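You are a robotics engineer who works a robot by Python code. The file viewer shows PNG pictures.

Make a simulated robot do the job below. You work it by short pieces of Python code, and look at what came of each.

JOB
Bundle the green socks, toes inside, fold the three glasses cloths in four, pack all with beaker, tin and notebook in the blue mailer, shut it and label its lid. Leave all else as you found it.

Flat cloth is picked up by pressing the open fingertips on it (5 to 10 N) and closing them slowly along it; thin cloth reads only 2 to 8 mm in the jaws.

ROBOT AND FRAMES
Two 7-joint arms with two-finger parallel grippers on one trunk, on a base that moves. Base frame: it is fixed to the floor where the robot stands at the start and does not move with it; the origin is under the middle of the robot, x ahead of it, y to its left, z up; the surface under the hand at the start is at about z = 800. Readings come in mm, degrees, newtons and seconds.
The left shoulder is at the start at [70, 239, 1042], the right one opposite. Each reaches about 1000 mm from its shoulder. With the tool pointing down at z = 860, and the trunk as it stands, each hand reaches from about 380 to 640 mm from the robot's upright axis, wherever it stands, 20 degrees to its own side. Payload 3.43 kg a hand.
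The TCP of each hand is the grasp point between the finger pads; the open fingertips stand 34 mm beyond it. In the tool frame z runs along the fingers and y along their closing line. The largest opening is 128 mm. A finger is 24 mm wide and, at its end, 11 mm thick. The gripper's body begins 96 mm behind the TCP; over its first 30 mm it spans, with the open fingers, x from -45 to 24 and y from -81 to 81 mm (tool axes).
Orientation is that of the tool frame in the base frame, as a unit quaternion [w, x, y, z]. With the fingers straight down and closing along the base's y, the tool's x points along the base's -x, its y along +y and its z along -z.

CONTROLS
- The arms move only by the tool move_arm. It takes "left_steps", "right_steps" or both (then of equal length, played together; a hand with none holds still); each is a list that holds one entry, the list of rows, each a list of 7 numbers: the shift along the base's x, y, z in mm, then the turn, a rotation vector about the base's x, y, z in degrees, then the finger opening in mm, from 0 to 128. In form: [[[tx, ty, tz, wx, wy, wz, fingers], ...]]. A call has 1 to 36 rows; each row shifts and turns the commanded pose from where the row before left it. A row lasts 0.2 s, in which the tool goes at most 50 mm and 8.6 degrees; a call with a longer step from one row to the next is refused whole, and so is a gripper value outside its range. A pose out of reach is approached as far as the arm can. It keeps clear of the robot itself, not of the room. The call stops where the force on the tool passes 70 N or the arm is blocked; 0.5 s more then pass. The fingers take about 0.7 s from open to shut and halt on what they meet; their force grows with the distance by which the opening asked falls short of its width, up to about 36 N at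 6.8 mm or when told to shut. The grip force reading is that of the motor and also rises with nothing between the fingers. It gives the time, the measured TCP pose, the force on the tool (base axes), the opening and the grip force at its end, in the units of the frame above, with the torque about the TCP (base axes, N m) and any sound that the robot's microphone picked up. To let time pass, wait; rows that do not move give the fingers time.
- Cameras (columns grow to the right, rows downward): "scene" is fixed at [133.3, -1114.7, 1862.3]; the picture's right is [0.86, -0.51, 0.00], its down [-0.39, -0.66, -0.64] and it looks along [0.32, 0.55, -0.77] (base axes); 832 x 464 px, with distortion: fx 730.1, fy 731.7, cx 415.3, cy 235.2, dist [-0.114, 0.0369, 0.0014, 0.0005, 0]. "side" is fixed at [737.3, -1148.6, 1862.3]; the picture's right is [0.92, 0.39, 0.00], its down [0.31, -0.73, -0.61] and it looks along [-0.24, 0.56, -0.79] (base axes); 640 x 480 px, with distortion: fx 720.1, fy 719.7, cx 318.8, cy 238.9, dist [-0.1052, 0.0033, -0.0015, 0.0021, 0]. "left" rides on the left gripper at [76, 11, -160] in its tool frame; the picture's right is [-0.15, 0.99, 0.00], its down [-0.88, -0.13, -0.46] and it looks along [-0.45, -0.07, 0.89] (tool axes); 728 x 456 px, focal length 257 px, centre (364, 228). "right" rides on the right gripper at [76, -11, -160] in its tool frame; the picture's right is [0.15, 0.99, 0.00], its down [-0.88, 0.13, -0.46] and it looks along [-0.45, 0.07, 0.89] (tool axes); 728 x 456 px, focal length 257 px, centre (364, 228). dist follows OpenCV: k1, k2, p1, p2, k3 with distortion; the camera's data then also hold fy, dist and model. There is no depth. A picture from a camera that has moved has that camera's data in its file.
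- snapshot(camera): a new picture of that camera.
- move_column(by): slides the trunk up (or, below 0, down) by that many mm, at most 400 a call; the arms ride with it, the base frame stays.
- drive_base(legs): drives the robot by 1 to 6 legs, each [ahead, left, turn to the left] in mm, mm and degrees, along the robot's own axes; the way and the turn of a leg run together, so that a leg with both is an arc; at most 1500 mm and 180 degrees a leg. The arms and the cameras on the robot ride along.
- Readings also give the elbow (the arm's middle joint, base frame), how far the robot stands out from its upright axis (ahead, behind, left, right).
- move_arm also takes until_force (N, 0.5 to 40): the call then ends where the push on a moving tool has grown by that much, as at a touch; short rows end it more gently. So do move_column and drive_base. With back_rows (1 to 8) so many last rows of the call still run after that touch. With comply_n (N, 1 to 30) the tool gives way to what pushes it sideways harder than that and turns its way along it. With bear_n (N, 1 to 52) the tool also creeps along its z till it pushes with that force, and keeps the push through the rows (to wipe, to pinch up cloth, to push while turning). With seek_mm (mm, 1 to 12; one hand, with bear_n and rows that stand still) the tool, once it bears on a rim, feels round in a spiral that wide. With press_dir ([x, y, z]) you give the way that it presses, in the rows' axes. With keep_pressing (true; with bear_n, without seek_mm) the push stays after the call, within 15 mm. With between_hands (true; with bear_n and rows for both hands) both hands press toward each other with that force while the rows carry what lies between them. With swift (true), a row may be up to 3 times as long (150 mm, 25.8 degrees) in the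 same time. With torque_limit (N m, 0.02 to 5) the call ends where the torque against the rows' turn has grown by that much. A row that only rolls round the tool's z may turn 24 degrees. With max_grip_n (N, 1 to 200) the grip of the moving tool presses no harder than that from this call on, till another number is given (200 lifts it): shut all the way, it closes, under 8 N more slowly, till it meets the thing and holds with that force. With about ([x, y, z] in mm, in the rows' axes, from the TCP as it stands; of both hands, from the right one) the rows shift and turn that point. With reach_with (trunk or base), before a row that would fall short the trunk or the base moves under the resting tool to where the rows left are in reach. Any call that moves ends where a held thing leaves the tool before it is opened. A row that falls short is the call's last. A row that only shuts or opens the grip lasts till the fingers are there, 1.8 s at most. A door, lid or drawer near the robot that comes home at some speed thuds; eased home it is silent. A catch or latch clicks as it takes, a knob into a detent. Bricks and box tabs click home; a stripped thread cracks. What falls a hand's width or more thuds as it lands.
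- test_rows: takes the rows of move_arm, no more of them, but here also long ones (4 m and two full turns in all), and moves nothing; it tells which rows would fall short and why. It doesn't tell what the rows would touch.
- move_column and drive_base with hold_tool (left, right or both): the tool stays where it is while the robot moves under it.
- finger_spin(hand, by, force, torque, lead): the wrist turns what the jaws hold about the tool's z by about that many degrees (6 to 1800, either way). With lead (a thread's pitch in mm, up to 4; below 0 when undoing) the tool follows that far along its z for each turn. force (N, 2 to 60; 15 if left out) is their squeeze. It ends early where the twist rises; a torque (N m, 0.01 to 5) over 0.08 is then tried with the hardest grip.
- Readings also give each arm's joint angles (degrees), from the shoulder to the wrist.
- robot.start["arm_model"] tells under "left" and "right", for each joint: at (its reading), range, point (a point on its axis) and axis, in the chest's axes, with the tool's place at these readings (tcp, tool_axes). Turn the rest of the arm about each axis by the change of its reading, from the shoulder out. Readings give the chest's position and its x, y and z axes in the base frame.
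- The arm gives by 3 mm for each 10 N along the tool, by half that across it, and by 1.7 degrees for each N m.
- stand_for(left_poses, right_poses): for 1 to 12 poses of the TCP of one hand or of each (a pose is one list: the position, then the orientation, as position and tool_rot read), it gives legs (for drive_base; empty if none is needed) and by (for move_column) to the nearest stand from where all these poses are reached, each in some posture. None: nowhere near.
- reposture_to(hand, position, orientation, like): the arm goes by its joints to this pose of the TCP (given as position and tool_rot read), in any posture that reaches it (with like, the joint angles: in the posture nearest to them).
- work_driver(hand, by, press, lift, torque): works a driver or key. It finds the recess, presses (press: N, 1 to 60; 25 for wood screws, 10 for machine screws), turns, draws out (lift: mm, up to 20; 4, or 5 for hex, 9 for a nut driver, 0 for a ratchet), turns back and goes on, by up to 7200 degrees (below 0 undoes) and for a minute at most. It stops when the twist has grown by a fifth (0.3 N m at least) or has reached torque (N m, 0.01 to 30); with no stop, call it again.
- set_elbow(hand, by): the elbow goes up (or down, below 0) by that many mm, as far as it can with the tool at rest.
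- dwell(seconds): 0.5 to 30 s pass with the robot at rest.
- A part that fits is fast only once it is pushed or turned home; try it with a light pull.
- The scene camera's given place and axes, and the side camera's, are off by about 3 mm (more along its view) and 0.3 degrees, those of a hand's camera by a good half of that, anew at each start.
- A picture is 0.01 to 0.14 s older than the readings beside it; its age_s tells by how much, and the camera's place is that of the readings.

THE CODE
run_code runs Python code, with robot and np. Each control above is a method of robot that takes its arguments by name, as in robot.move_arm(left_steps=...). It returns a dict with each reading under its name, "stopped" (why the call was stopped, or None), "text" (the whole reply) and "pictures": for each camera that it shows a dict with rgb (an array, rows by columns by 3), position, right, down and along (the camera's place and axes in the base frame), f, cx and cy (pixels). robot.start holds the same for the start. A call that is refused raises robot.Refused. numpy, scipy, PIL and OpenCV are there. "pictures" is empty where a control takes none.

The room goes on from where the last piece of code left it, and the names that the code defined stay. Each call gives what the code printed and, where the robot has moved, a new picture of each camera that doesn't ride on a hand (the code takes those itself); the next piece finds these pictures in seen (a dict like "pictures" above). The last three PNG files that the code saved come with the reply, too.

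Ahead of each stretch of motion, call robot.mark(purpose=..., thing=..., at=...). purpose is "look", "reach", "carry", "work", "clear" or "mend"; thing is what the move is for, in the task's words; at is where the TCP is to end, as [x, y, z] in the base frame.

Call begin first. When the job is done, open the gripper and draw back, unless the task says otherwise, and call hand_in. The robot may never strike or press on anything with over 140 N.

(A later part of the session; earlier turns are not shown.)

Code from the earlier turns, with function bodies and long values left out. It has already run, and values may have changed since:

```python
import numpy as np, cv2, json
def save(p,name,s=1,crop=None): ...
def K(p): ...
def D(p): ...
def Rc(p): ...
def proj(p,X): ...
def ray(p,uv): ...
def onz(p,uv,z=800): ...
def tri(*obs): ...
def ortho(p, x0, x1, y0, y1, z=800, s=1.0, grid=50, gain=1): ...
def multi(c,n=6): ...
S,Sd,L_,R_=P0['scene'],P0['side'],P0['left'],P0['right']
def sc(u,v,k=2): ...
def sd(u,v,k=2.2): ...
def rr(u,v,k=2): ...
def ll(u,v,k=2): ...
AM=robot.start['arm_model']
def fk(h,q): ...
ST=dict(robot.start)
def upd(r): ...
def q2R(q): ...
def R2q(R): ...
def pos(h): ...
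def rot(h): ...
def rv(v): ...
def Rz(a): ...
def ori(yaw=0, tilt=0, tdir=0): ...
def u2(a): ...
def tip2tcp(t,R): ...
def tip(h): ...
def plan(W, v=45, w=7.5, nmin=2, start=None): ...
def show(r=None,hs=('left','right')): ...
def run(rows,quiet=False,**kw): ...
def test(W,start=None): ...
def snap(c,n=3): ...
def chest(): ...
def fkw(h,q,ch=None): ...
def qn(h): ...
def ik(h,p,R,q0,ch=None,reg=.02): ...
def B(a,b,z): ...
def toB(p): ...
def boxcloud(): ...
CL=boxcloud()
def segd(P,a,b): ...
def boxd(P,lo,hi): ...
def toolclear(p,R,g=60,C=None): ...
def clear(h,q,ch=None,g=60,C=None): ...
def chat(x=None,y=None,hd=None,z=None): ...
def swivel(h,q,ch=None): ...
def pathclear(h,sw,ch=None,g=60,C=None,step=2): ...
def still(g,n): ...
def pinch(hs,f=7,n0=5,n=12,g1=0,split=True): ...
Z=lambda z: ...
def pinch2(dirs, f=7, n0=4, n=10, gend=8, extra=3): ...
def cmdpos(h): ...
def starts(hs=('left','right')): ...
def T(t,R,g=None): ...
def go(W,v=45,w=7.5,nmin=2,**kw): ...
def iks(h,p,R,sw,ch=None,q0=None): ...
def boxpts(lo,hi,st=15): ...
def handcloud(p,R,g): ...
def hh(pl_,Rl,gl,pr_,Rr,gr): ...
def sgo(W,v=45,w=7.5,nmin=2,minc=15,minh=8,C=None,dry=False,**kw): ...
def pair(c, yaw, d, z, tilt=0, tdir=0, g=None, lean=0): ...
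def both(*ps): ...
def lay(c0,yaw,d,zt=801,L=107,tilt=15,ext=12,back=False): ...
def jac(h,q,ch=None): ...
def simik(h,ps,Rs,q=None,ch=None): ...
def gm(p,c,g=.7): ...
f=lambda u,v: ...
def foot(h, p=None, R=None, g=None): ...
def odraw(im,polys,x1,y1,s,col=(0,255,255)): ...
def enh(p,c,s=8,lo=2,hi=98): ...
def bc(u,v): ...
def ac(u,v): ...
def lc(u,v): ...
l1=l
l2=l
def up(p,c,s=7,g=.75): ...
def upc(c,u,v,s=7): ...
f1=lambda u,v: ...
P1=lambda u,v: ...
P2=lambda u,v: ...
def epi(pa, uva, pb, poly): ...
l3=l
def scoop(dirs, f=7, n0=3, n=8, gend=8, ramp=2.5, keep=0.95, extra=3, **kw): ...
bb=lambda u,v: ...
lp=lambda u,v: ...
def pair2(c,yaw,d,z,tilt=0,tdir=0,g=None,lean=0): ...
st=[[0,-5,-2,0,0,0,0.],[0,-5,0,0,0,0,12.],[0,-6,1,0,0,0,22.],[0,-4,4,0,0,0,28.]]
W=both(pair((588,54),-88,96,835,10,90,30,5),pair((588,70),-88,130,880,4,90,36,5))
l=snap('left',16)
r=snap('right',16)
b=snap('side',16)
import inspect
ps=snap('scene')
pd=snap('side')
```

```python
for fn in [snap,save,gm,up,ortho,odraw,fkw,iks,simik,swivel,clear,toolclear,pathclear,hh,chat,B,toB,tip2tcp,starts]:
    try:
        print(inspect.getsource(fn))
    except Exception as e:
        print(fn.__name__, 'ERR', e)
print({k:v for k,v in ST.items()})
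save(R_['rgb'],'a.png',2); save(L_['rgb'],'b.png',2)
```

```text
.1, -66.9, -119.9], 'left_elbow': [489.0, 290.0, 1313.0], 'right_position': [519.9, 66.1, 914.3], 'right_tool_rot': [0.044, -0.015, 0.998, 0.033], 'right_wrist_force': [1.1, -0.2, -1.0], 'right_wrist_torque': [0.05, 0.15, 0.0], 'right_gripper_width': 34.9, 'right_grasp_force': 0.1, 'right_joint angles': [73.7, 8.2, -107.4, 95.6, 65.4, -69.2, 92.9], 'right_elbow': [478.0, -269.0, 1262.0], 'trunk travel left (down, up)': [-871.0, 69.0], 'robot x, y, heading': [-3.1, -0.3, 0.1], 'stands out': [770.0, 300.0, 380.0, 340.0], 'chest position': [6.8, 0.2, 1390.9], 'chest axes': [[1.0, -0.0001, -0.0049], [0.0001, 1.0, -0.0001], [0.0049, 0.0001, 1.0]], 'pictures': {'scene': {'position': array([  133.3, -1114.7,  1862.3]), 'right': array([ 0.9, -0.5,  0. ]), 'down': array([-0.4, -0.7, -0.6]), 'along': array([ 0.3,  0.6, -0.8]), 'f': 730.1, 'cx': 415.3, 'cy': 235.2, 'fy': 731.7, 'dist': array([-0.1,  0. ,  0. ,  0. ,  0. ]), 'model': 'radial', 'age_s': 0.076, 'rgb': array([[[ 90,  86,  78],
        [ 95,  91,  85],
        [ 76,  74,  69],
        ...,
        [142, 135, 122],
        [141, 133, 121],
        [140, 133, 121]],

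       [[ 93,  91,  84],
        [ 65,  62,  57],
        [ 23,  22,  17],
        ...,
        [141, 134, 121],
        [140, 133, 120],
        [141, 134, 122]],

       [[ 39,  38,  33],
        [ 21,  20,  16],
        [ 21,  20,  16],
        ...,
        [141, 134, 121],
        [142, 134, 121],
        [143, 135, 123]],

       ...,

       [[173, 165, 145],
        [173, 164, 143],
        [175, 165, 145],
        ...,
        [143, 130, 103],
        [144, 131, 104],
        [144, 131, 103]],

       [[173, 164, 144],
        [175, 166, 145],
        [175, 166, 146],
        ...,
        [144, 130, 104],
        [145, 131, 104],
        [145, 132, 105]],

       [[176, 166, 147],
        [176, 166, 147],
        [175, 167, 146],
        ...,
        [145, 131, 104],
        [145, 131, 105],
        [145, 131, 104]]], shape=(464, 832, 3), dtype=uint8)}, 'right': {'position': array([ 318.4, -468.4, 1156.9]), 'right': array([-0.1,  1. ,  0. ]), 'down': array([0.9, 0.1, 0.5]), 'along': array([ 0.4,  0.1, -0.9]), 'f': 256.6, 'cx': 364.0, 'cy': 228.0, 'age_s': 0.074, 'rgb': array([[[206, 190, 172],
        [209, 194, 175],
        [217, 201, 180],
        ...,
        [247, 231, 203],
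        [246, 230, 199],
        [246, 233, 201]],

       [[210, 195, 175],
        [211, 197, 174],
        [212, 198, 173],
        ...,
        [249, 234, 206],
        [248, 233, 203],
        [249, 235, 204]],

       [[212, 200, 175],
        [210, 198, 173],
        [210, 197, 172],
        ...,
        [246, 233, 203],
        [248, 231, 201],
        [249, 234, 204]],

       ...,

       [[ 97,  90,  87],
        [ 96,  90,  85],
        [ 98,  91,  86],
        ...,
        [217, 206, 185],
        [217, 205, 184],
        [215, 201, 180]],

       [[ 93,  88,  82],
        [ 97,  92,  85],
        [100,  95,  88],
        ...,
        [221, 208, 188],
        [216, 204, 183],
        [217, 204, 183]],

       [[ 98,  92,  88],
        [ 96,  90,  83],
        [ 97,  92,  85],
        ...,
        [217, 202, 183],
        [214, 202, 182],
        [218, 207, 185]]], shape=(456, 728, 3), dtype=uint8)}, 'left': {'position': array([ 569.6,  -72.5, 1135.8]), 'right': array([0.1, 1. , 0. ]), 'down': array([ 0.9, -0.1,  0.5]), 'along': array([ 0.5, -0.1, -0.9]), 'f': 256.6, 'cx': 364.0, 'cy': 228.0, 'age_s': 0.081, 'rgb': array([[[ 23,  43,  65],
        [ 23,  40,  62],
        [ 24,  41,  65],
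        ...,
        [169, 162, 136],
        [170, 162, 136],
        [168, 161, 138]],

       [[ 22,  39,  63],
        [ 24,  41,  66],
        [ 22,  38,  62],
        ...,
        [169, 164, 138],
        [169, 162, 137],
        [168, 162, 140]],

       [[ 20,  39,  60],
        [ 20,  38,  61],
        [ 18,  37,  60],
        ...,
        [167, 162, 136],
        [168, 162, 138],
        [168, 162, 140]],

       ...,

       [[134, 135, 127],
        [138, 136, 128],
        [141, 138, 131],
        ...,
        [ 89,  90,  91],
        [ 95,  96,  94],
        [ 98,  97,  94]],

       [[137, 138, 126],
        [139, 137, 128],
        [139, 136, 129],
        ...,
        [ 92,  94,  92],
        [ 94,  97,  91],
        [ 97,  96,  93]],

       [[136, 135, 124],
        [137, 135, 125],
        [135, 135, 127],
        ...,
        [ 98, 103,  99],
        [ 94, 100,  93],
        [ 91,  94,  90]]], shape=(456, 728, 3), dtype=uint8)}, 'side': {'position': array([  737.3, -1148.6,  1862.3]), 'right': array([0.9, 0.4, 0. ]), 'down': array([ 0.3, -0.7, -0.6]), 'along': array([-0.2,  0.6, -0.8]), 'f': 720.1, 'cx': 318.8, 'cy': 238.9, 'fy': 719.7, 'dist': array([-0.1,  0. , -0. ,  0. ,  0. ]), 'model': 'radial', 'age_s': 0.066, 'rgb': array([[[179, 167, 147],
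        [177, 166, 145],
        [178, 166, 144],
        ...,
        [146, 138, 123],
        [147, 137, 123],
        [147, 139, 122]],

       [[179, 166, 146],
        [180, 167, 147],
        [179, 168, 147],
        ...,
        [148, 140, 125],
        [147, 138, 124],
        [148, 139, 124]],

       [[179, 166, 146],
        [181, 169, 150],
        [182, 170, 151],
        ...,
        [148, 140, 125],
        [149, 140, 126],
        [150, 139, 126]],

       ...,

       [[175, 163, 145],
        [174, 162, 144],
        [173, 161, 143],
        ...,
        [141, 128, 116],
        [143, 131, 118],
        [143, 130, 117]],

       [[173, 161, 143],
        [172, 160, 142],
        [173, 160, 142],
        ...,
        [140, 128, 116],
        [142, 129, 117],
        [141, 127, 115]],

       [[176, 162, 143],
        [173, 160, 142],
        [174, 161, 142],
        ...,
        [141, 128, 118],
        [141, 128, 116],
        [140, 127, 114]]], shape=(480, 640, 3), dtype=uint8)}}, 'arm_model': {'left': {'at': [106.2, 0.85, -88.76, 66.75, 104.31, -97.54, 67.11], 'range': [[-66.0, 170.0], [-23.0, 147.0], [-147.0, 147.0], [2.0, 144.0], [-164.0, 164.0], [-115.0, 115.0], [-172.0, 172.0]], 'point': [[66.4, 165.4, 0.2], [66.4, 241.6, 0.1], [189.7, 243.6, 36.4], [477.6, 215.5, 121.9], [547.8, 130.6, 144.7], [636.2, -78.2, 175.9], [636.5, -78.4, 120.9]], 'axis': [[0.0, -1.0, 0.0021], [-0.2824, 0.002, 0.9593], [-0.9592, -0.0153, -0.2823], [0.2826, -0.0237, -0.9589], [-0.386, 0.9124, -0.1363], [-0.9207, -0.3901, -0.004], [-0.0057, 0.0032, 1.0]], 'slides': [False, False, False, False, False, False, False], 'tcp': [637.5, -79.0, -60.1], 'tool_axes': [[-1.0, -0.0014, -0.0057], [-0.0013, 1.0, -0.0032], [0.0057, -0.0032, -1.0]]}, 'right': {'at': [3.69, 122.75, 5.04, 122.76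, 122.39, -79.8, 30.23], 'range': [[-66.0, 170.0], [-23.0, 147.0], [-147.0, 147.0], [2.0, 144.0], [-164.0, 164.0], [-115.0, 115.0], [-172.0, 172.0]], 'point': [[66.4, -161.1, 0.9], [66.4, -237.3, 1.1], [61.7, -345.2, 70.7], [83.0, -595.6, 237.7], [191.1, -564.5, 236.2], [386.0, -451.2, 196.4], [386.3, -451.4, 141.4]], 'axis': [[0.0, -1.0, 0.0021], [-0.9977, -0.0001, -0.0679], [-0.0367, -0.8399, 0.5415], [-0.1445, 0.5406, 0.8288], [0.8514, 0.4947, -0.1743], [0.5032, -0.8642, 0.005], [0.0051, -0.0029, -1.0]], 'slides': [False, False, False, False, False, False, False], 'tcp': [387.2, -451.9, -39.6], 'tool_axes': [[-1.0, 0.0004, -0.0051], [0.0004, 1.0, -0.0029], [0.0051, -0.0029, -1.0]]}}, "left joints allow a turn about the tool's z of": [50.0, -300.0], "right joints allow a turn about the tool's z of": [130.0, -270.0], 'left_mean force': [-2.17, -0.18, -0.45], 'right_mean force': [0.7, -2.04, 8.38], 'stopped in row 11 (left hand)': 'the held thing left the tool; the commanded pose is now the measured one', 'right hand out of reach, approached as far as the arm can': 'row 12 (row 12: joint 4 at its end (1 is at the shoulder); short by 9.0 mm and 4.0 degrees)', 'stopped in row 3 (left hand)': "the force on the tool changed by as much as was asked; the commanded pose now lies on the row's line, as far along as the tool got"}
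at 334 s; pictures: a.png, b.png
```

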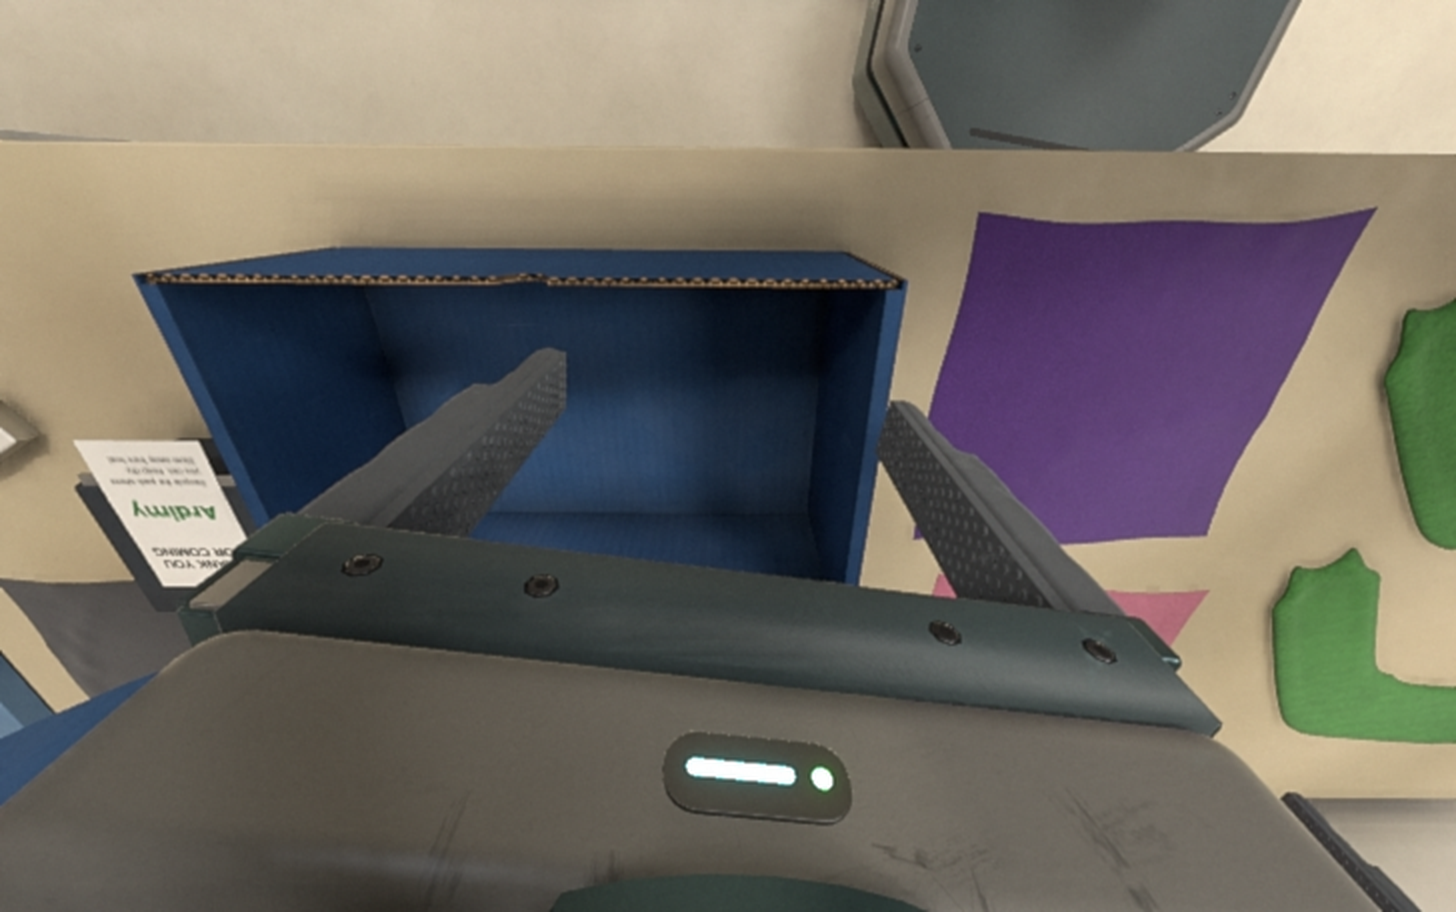

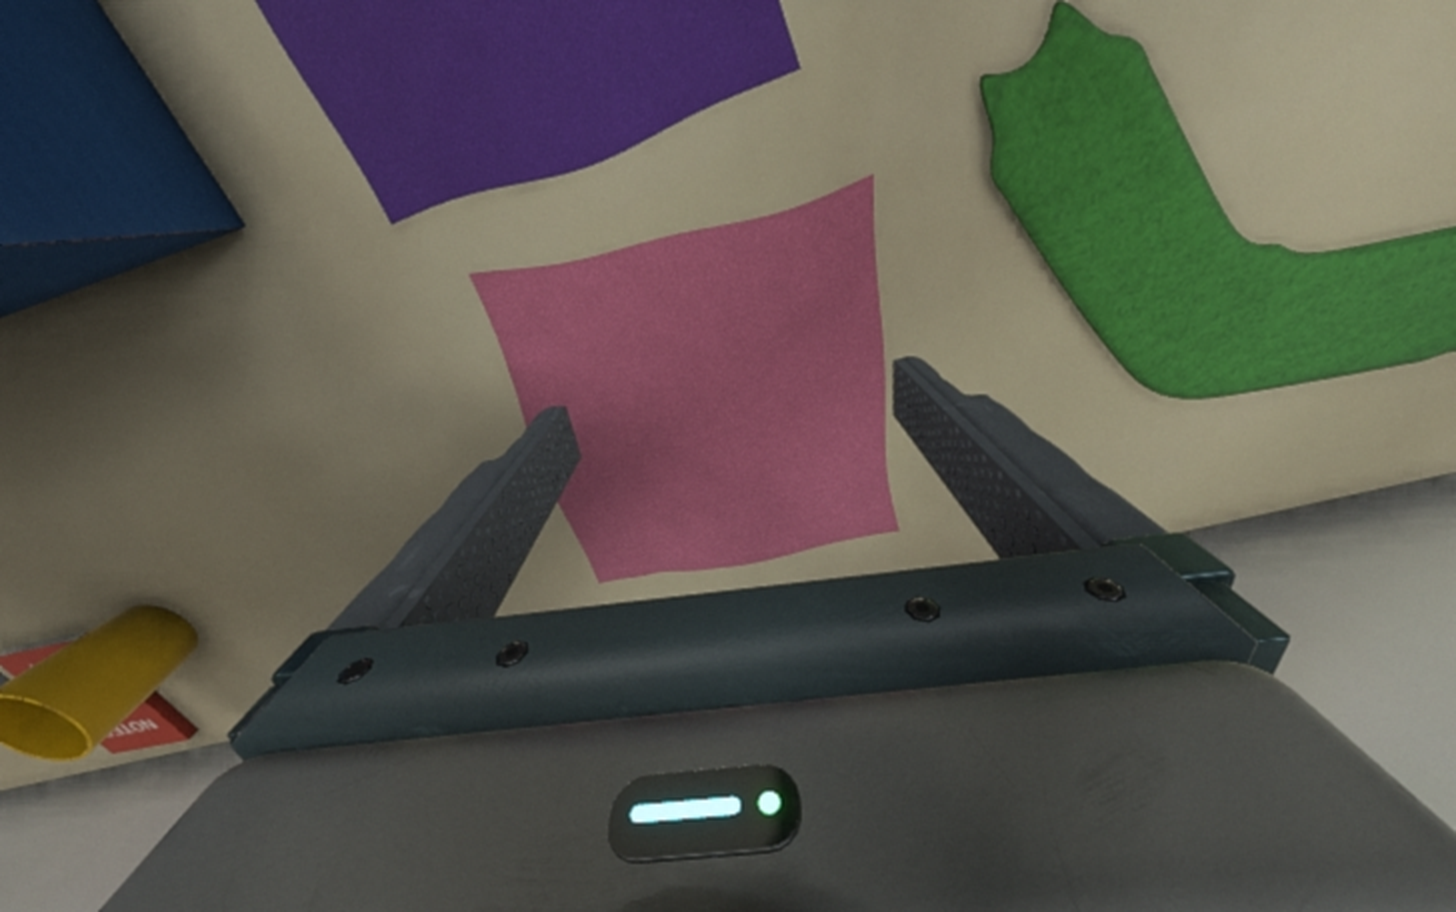

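```python
print(CL.shape, CL.min(0), CL.max(0))
# the leg sliver in R_
save(gm(R_,(0,40,140,260),1),'a.png',5)
for uv in [(0,66),(0,70),(60,70),(30,68)]:
    print(uv, onz(R_,uv,0), onz(R_,uv,400), onz(R_,uv,750))
for uv in [(0,200),(20,217),(0,228),(0,207),(8,218)]:
    print(uv, onz(R_,uv,800), onz(R_,uv,830))
im=ortho(ps,300,1050,-1200,-500,800,1.5,50,1.6); save(im,'b.png')
im=ortho(R_,300,1050,-1300,-500,800,1.3,50,1.2); save(im,'c.png')
```

```text
(1769, 3) [ 338.2 -780.3  830. ] [ 604.8 -255.7 1190. ]
(0, 66) [  417.3 -1859.1     0. ] [  383.1 -1378.3   400. ] [ 353.2 -957.5  750. ]
(0, 70) [  431.5 -1865.5     0. ] [  392.4 -1382.5   400. ] [ 358.2 -959.8  750. ]
(60, 70) [  397.7 -1637.5     0. ] [  370.3 -1233.3   400. ] [ 346.3 -879.6  750. ]
(30, 68) [  407.5 -1748.7     0. ] [  376.7 -1306.    400. ] [ 349.8 -918.7  750. ]
(0, 200) [ 531. -980.  800.] [ 513.1 -937.   830. ]
(20, 217) [ 556.4 -963.4  800. ] [ 536.4 -921.8  830. ]
(0, 228) [  581.2 -1002.7   800. ] [ 559.1 -957.8  830. ]
(0, 207) [ 543.  -985.4  800. ] [ 524.1 -942.   830. ]
(8, 218) [ 560.9 -982.2  800. ] [ 540.5 -939.   830. ]
at 334 s; pictures: a.png, b.png, c.png
```

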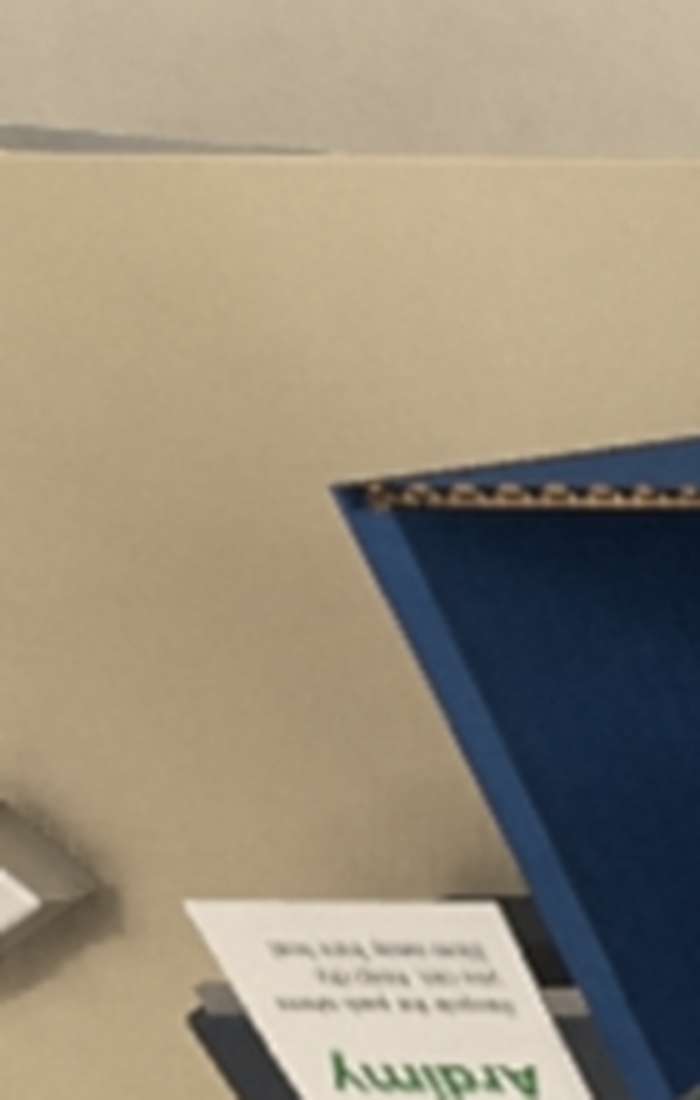

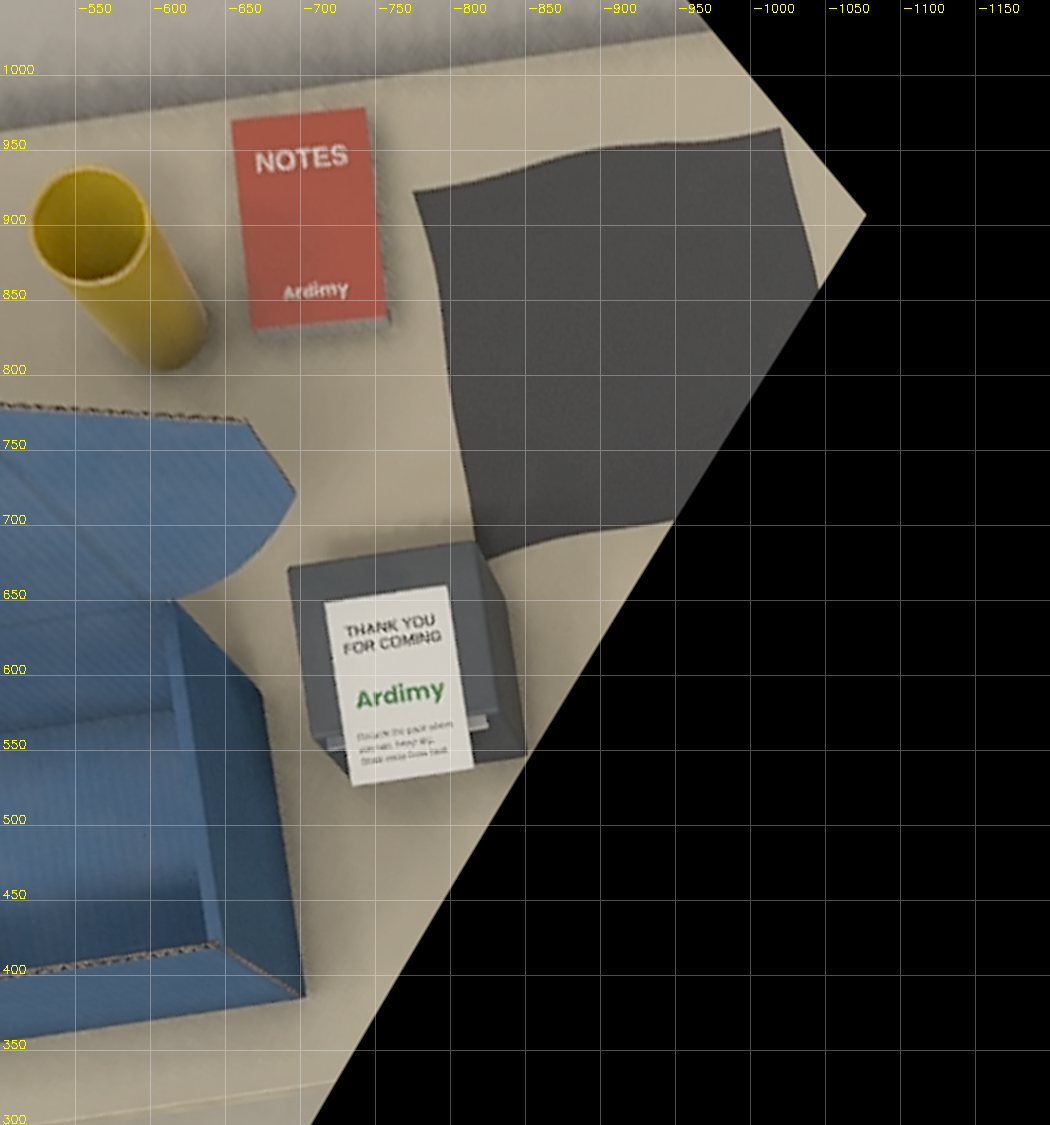

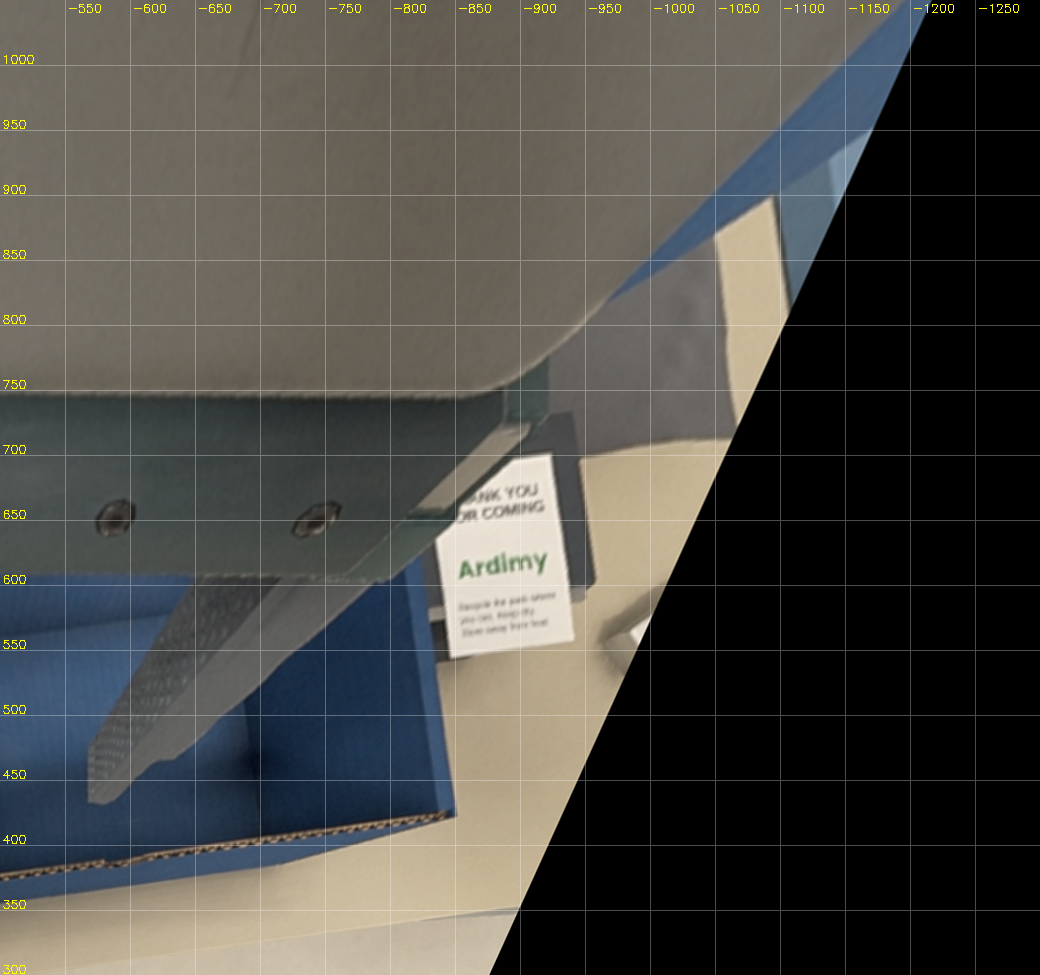

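```python
pics={}
def scan(name,v,depth=0):
    if isinstance(v,dict) and 'rgb' in v and 'position' in v: pics[name]=v
    elif depth<2 and isinstance(v,dict):
        for k,x in list(v.items()): scan(name+'.'+str(k),x,depth+1)
    elif depth<2 and isinstance(v,(list,tuple)) and len(v)<50:
        for k,x in enumerate(v): scan(name+'.'+str(k),x,depth+1)
for k,v in list(globals().items()):
    if k!='pics': scan(k,v)
print(len(pics))
P=np.array([[420,-1300,800],[450,-1500,800],[420,-1300,400],[700,-1300,800]],float)
for k,p in pics.items():
    if p['f']<300:
        uv=proj(p,P);ok=(uv[:,0]>0)&(uv[:,0]<728)&(uv[:,1]>0)&(uv[:,1]<300)
        if ok.any(): print(k,np.round(p['position']),ok,np.round(uv[0]))
```

```text
34
P.right [ 318. -468. 1157.] [False False  True False] [-335.   77.]
P0.right [ 318. -468. 1157.] [False False  True False] [-335.   77.]
R_ [ 318. -468. 1157.] [False False  True False] [-335.   77.]
ST.pictures.right [ 318. -468. 1157.] [False False  True False] [-335.   77.]
PR1 [ 344. -193. 1359.] [False False  True False] [-256.   39.]
l1 [636. 384. 958.] [ True  True  True  True] [353. 274.]
l2 [549. 315. 971.] [ True  True  True  True] [291. 224.]
l3 [421. 152. 929.] [False False False  True] [-51. 244.]
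at 334 s; pictures: none, as the robot has not moved
```

```python
save(l1['rgb'],'a.png',2); save(l2['rgb'],'b.png',2); save(l3['rgb'],'c.png',2)
```

```text
at 334 s; pictures: a.png, b.png, c.png
```

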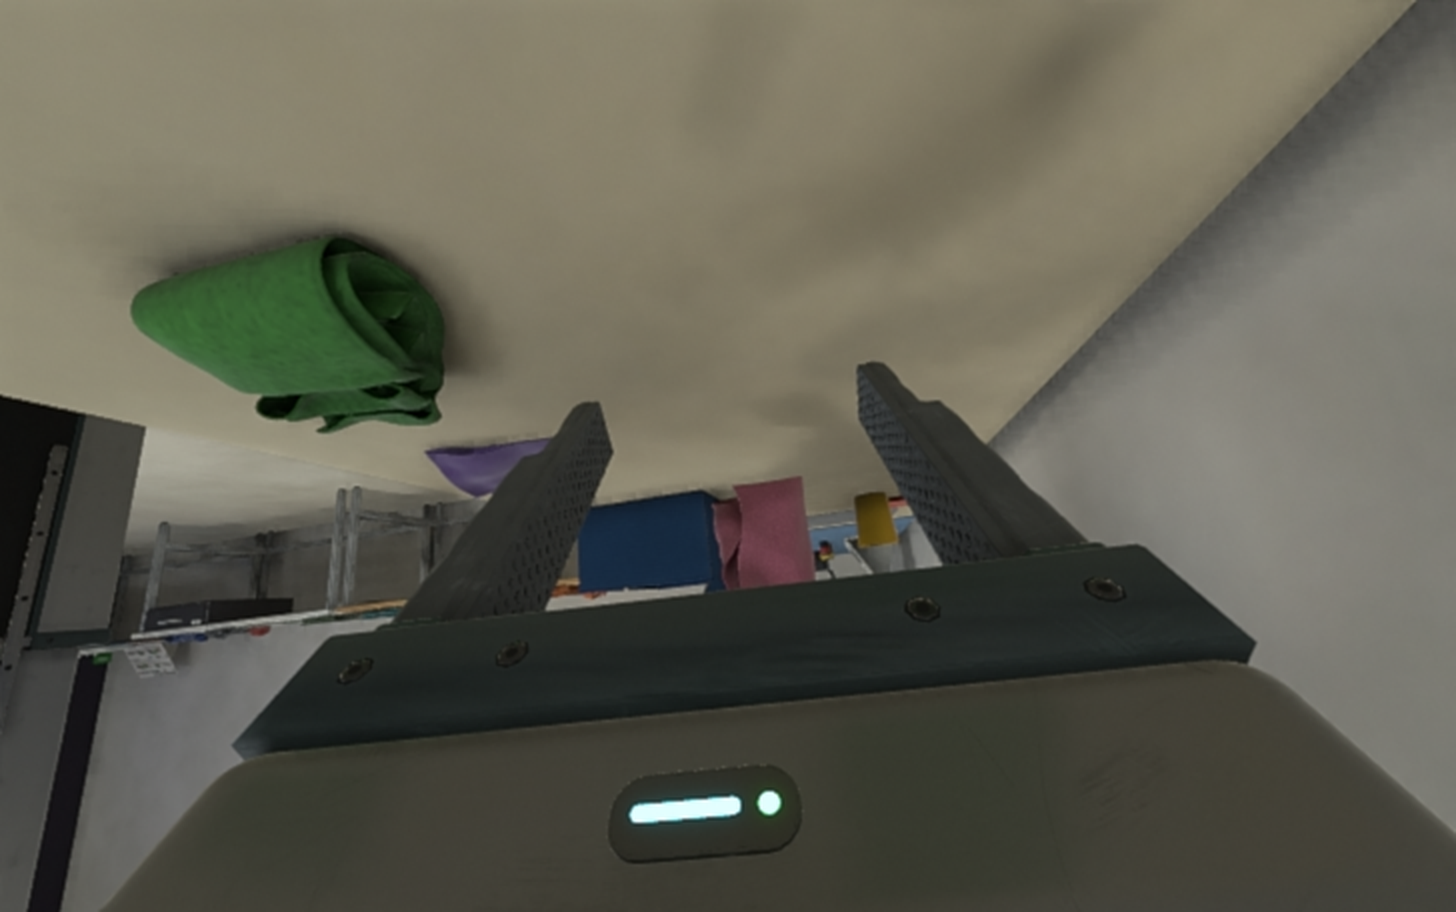

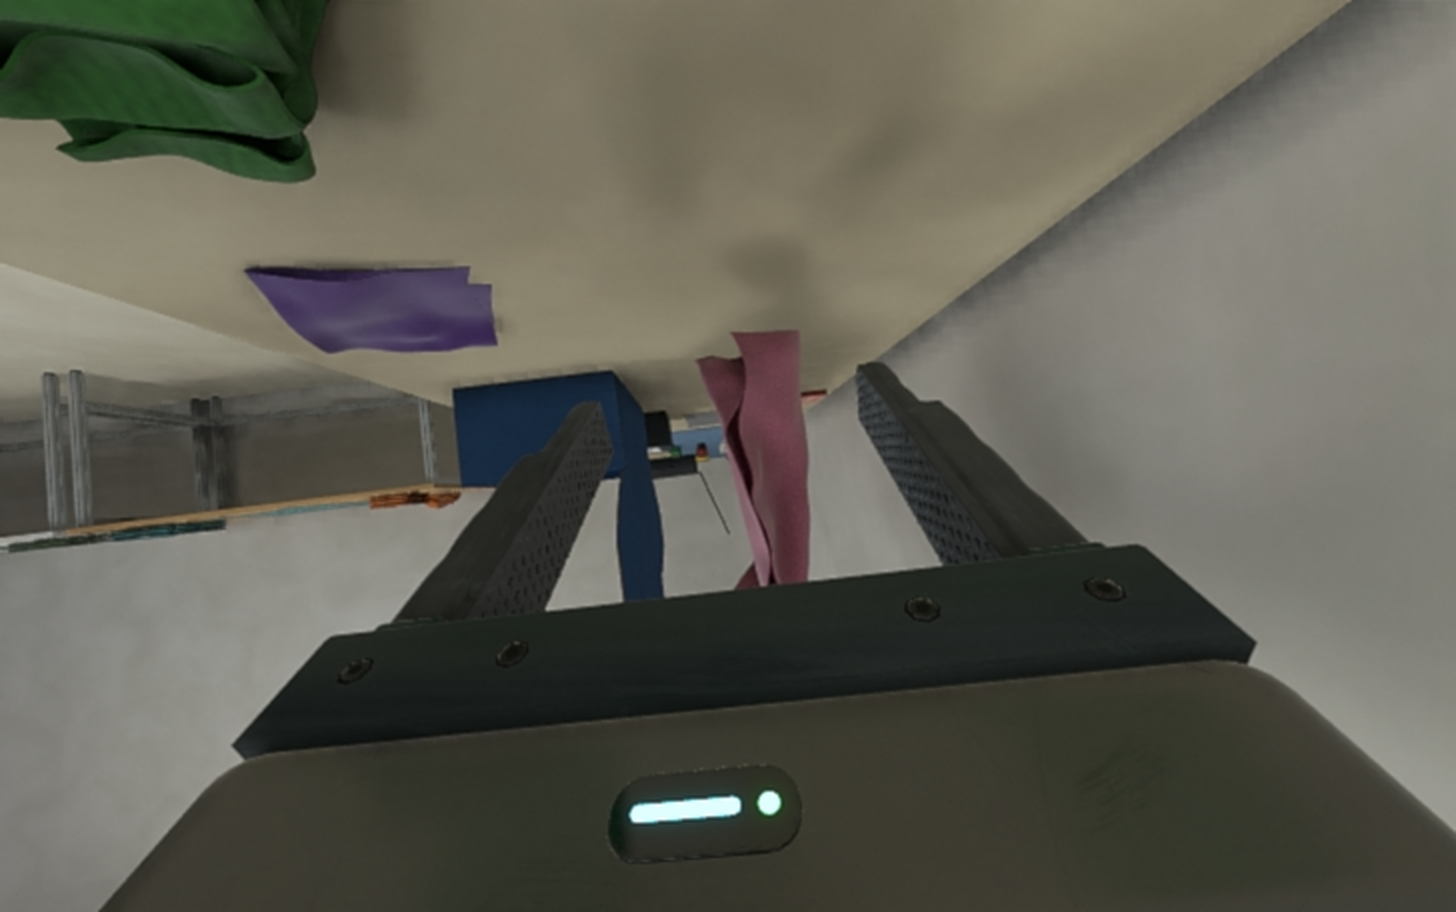

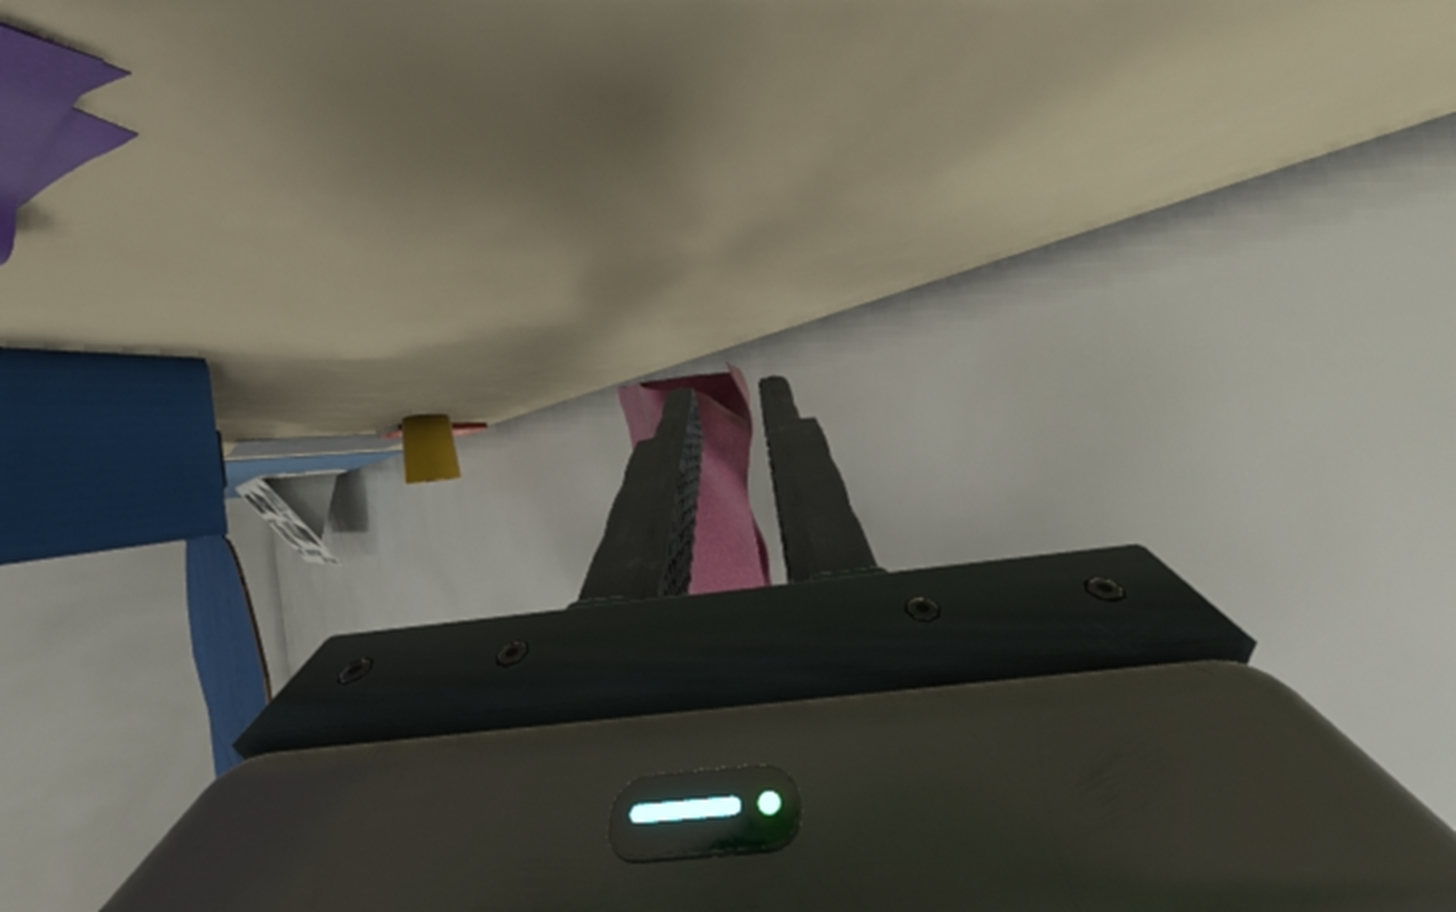

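```python
for p,uv in [(l2,(25,187)),(l2,(38,185)),(l2,(100,199)),(l1,(171,244)),(l1,(178,244)),(l1,(82,262)),(l1,(216,253))]:
    print(uv,onz(p,uv,0))
print(onz(l2,(27,262),760),onz(l2,(215,243),780), ray(l2,(212,200)))
print(onz(l2,(340,214),800),onz(l2,(340,209),800))
show()
```

```text
(25, 187) [-2143.7 -2718.1     0. ]
(38, 185) [-2010.4 -2684.5     0. ]
(100, 199) [-1999.4 -3402.2     0. ]
(171, 244) [-2108.4 -2679.3     0. ]
(178, 244) [-2045.6 -2720.6     0. ]
(82, 262) [-3746.9 -2975.5    -0. ]
(216, 253) [-2036.  -3484.1     0. ]
[-1840.2 -2359.    760. ] [ -417.3 -2466.8   780. ] [-0.3 -0.9 -0.2]
[  699.5 -1060.6   800. ] [ 681.9 -872.3  800. ]
left [656.5  70.5 914.2] z [-0.08, 0.07, -0.99] y [0.03, -1.0, -0.07] F [-0.1, -0.4, 0.6] w 35.1 gf 0.2 elb [489.0, 290.0, 1313.0] q [81.4, 10.7, -116.1, 68.2, 94.1, -66.9, -119.9]
right [519.9  66.1 914.3] z [0.09, 0.07, -0.99] y [-0.03, 1.0, 0.06] F [1.1, -0.2, -1.0] w 34.9 gf 0.1 elb [478.0, -269.0, 1262.0] q [73.7, 8.2, -107.4, 95.6, 65.4, -69.2, 92.9]
at 334 s; pictures: none, as the robot has not moved
```

```python
im=ortho(ps,-400,400,-400,400,230,1.2,50,1.5); save(im,'a.png')
im=ortho(pd,-400,400,-400,400,230,1.2,50,1.5); save(im,'b.png')
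print([k for k in AM['left']], [np.round(np.linalg.norm(np.array(AM['left']['point'][i+1])-AM['left']['point'][i])) for i in range(6)])
print(tri((ps,(612/2*1+0,0)),(pd,(0,0))) if False else '')
for nm,a,b in [('disp far-left top',(1127/2,699/2),(738/2,846/2)),('beaker rim centre',(1230/2,485/2),(1046/2,800/2)),('nb near-left',(1254/2,598/2),(992/2,919/2))]:
    print(nm,tri((ps,a),(pd,b)))
print(onz(ps,(1410/2,641/2)),onz(ps,(1655/2,834/2)),onz(ps,(1237/2,818/2)))
```

```text
['at', 'range', 'point', 'axis', 'slides', 'tcp', 'tool_axes'] [np.float64(76.0), np.float64(129.0), np.float64(302.0), np.float64(112.0), np.float64(229.0), np.float64(55.0)]

disp far-left top (array([ 636.9, -722.3,  866.1]), [1.4, 1.6])
beaker rim centre (array([ 837.1, -606.9,  884.6]), [2.1, 2.5])
nb near-left (array([ 831.1, -674.3,  800.8]), [2.1, 2.5])
[ 922.4 -776.7  800. ] [  964.8 -1020.1   800. ] [ 679.5 -827.4  800. ]
at 334 s; pictures: a.png, b.png
```

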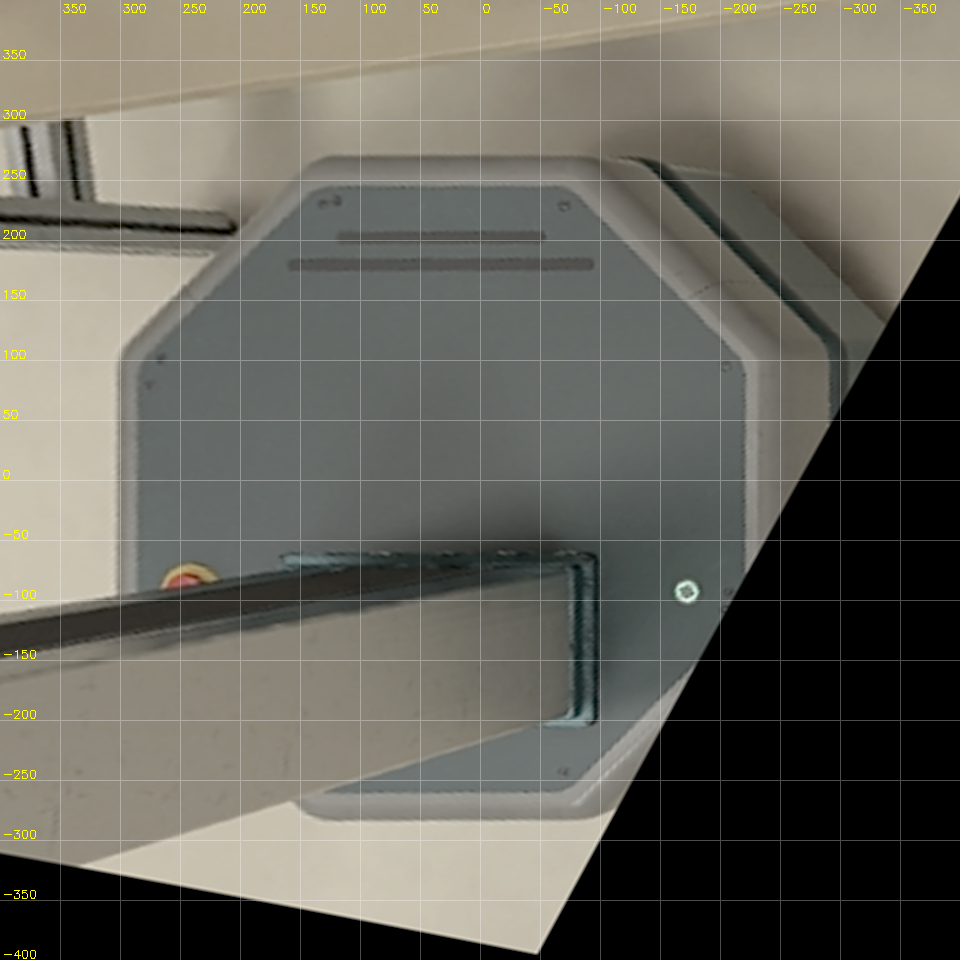

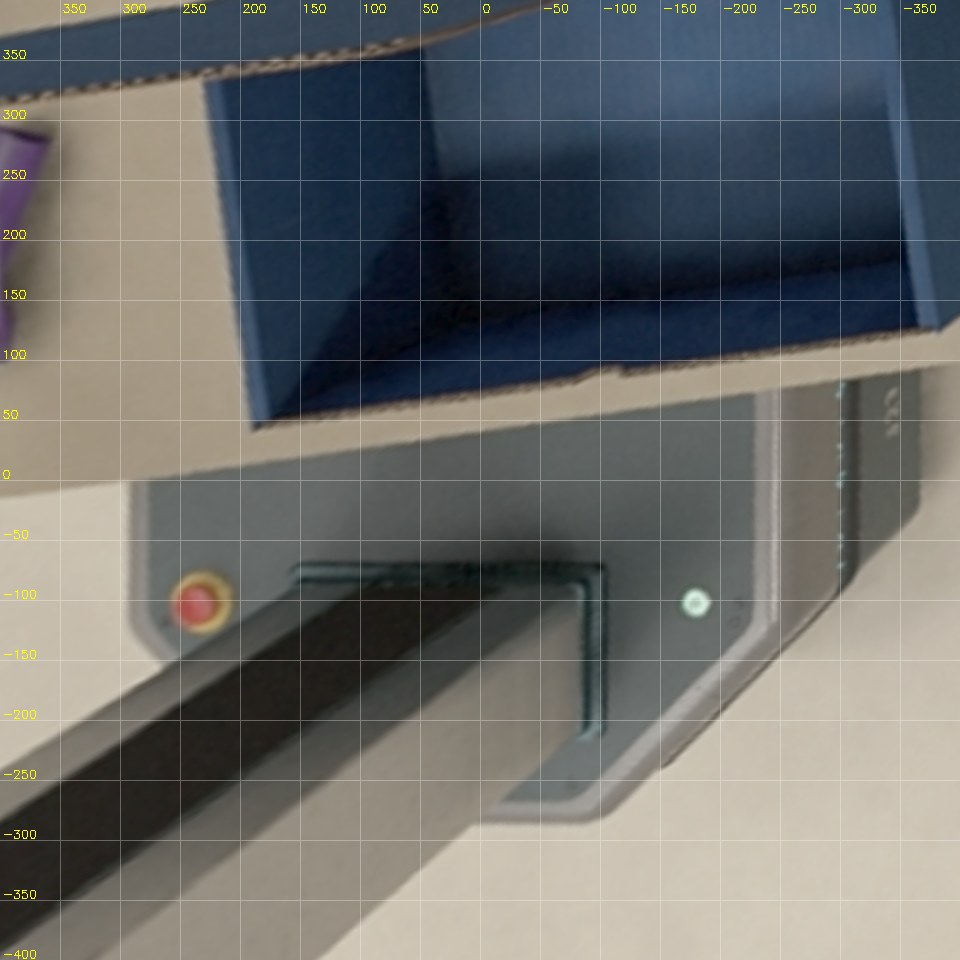

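```python
def boxcloud(c,sx,sy,z0,z1,yaw,step=20):
    P=[]
    for a in np.linspace(-sx/2,sx/2,max(2,int(sx/step)+1)):
        for b in np.linspace(-sy/2,sy/2,max(2,int(sy/step)+1)):
            P.append(np.array([c[0],c[1],z1])+a*u2(yaw)+b*u2(yaw+90))
    return np.array(P)
DISP=boxcloud((594,-790),105,120,800,868,8.2)
WALL=np.array([[822+.1405*(505-y)+5,y,z] for y in np.arange(-1300,-400,30) for z in np.arange(830,1400,30)])
BEAK=np.array([[837+37*np.cos(a),-610+37*np.sin(a),886] for a in np.linspace(0,6.28,12)])
CL2=np.vstack([CL,DISP,WALL,BEAK])
PS={'pinch':pair((818,-924),9.5,210,801),'hang':pair((865,-925),9.5,210,928),'lay':pair((750,-944),9.5,210,810,18,9.5),
    's0':pair((795,-835),-80.5,94,801,lean=4),'s1':pair((815,-935),-80.5,94,895,lean=4),'s2':pair((828,-1030),-80.5,94,810,16,99.5,lean=4)}
def evalstand(x,y,hd,z,PS,sws=(0,20,40,60),C=None,verbose=True):
    ch=chat(x+7,y,hd,z);out={}
    for i,h in enumerate(('left','right')):
        for sw in sws:
            q=qn(h) if False else np.array([90,10,-100,80,90,-70,0.]);res=[]
            for k,pp in PS.items():
                p,R=pp[i][0],pp[i][1]
                q,e=iks(h,p,R,sw,ch,q)
                if e>1:
                    for q7 in(-120,120):
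                        q0=q.copy();q0[6]=q7;q2,e2=iks(h,p,R,sw,ch,q0)
                        if e2<e: q,e=q2,e2
                c=clear(h,q,ch,40,C);res.append((k,e,c,round(q[3]),round(q[6])))
            out[h,sw]=res
            if verbose: print(h,sw,' '.join('%s:%s%s%d(%d,%d)'%(k,'ERR%.0f '%e if e>1 else '',c[0][:2],c[1],a,b) for k,e,c,a,b in res))
    return out
for st in [(250,-780,-14,1390),(200,-810,-10,1390),(200,-810,-25,1390),(200,-810,-10,1450),(150,-850,-10,1390)]:
    print(st,np.hypot(st[0]-399,st[1]+1104));evalstand(*st,PS,(0,20,40),CL2)
```

```text
(250, -780, -14, 1390) 356.6188441459593
left 0 pinch:up29(91,8) hang:up75(95,5) lay:ca10(107,37) s0:up31(79,-94) s1:ca49(73,-93) s2:ERR36 up46(12,-116)
left 20 pinch:up72(91,14) hang:fo77(95,8) lay:ca10(107,50) s0:ca56(79,-91) s1:ca49(73,-92) s2:ERR36 up47(13,-116)
left 40 pinch:bo91(91,19) hang:fo82(95,8) lay:ca10(107,63) s0:ca56(79,-92) s1:ca49(73,-96) s2:ERR36 up47(15,-115)
right 0 pinch:bo123(73,-54) hang:bo77(75,-56) lay:bo179(103,-33) s0:ca53(89,69) s1:fi120(101,61) s2:bo200(85,28)
right 20 pinch:bo123(73,-51) hang:bo77(75,-55) lay:bo179(103,-18) s0:ca53(89,76) s1:fi120(101,68) s2:bo200(85,30)
right 40 pinch:bo123(73,-51) hang:bo77(75,-58) lay:bo179(103,1) s0:ca53(89,83) s1:fi120(101,72) s2:bo200(85,27)
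(200, -810, -10, 1390) 355.0169010061352
left 0 pinch:up1(81,-4) hang:up59(84,-7) lay:up-9(102,26) s0:up4(67,-107) s1:up44(60,-105) s2:ERR60 up67(11,-121)
left 20 pinch:up52(81,0) hang:bo82(84,-5) lay:ca10(102,39) s0:up46(67,-105) s1:ca49(60,-106) s2:ERR60 up66(12,-120)
left 40 pinch:up91(81,2) hang:bo82(84,-7) lay:ca10(102,52) s0:ca56(67,-108) s1:ca49(60,-110) s2:ERR60 up65(13,-120)
right 0 pinch:bo123(64,-57) hang:bo77(66,-59) lay:bo179(97,-33) s0:ca53(80,65) s1:fi120(93,59) s2:bo200(79,28)
right 20 pinch:bo123(64,-55) hang:bo77(66,-58) lay:bo179(97,-18) s0:ca53(80,71) s1:fi120(93,64) s2:bo200(79,29)
right 40 pinch:bo123(64,-57) hang:bo77(66,-62) lay:bo179(97,-1) s0:ca53(80,74) s1:fi120(93,67) s2:bo200(79,23)
(200, -810, -25, 1390) 355.0169010061352
left 0 pinch:up18(94,3) hang:up69(98,0) lay:up7(112,33) s0:up22(83,-98) s1:ca49(79,-94) s2:ERR13 ca57(10,-121)
left 20 pinch:up67(94,11) hang:bo82(98,4) lay:ca10(112,48) s0:ca56(83,-94) s1:ca49(79,-93) s2:ERR13 ca57(10,-121)
left 40 pinch:bo91(94,16) hang:bo82(98,5) lay:ca10(112,62) s0:ca56(83,-94) s1:ca49(79,-97) s2:ERR13 ca57(10,-122)
right 0 pinch:bo123(40,-73) hang:bo77(40,-74) lay:bo179(85,-41) s0:ca53(66,52) s1:fi120(79,48) s2:bo200(62,16)
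right 20 pinch:bo123(40,-72) hang:bo77(40,-75) lay:bo179(85,-29) s0:ca53(66,56) s1:fi120(79,52) s2:bo200(62,15)
right 40 pinch:bo123(40,-75) hang:bo77(40,-78) lay:bo179(85,-17) s0:ca53(66,56) s1:fi120(79,51) s2:bo200(62,7)
(200, -810, -10, 1450) 355.0169010061352
left 0 pinch:up25(72,-8) hang:bo82(79,-9) lay:fo10(93,25) s0:up27(56,-112) s1:ca49(51,-110) s2:ERR80 up90(10,-121)
left 20 pinch:up74(72,-4) hang:bo82(79,-7) lay:ca10(93,38) s0:ca56(56,-111) s1:ca49(51,-110) s2:ERR80 up90(11,-121)
left 40 pinch:bo91(72,-2) hang:bo82(79,-8) lay:ca10(93,51) s0:ca56(56,-114) s1:ca49(51,-114) s2:ERR80 up88(12,-120)
right 0 pinch:bo123(53,-63) hang:bo77(59,-62) lay:bo179(89,-34) s0:ca53(71,61) s1:fi120(87,57) s2:bo200(70,22)
right 20 pinch:bo123(53,-61) hang:bo77(59,-61) lay:bo179(89,-19) s0:ca53(71,67) s1:fi120(87,63) s2:bo200(70,22)
right 40 pinch:bo123(53,-63) hang:bo77(59,-64) lay:bo179(89,-1) s0:ca53(71,70) s1:fi120(87,66) s2:bo200(70,16)
(150, -850, -10, 1390) 355.69228273888655
left 0 pinch:up-21(73,-15) hang:up46(76,-17) lay:up-33(98,17) s0:up-18(57,-118) s1:up28(50,-116) s2:ERR70 fo99(10,-126)
left 20 pinch:up34(73,-11) hang:bo82(76,-16) lay:ca10(98,30) s0:up24(57,-118) s1:ca49(50,-117) s2:ERR70 up101(10,-126)
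left 40 pinch:up77(73,-12) hang:bo82(76,-19) lay:ca10(98,43) s0:ca56(57,-121) s1:ca49(50,-121) s2:ERR70 up101(10,-127)
right 0 pinch:bo123(46,-66) hang:bo77(46,-67) lay:bo179(88,-34) s0:ca53(65,56) s1:fi120(80,54) s2:bo200(67,24)
right 20 pinch:bo123(46,-65) hang:bo77(46,-68) lay:bo179(88,-22) s0:ca53(65,60) s1:fi120(80,57) s2:bo200(67,23)
right 40 pinch:bo123(46,-68) hang:bo77(46,-71) lay:bo179(88,-8) s0:ca53(65,59) s1:fi120(80,56) s2:bo200(67,15)
at 334 s; pictures: none, as the robot has not moved
```

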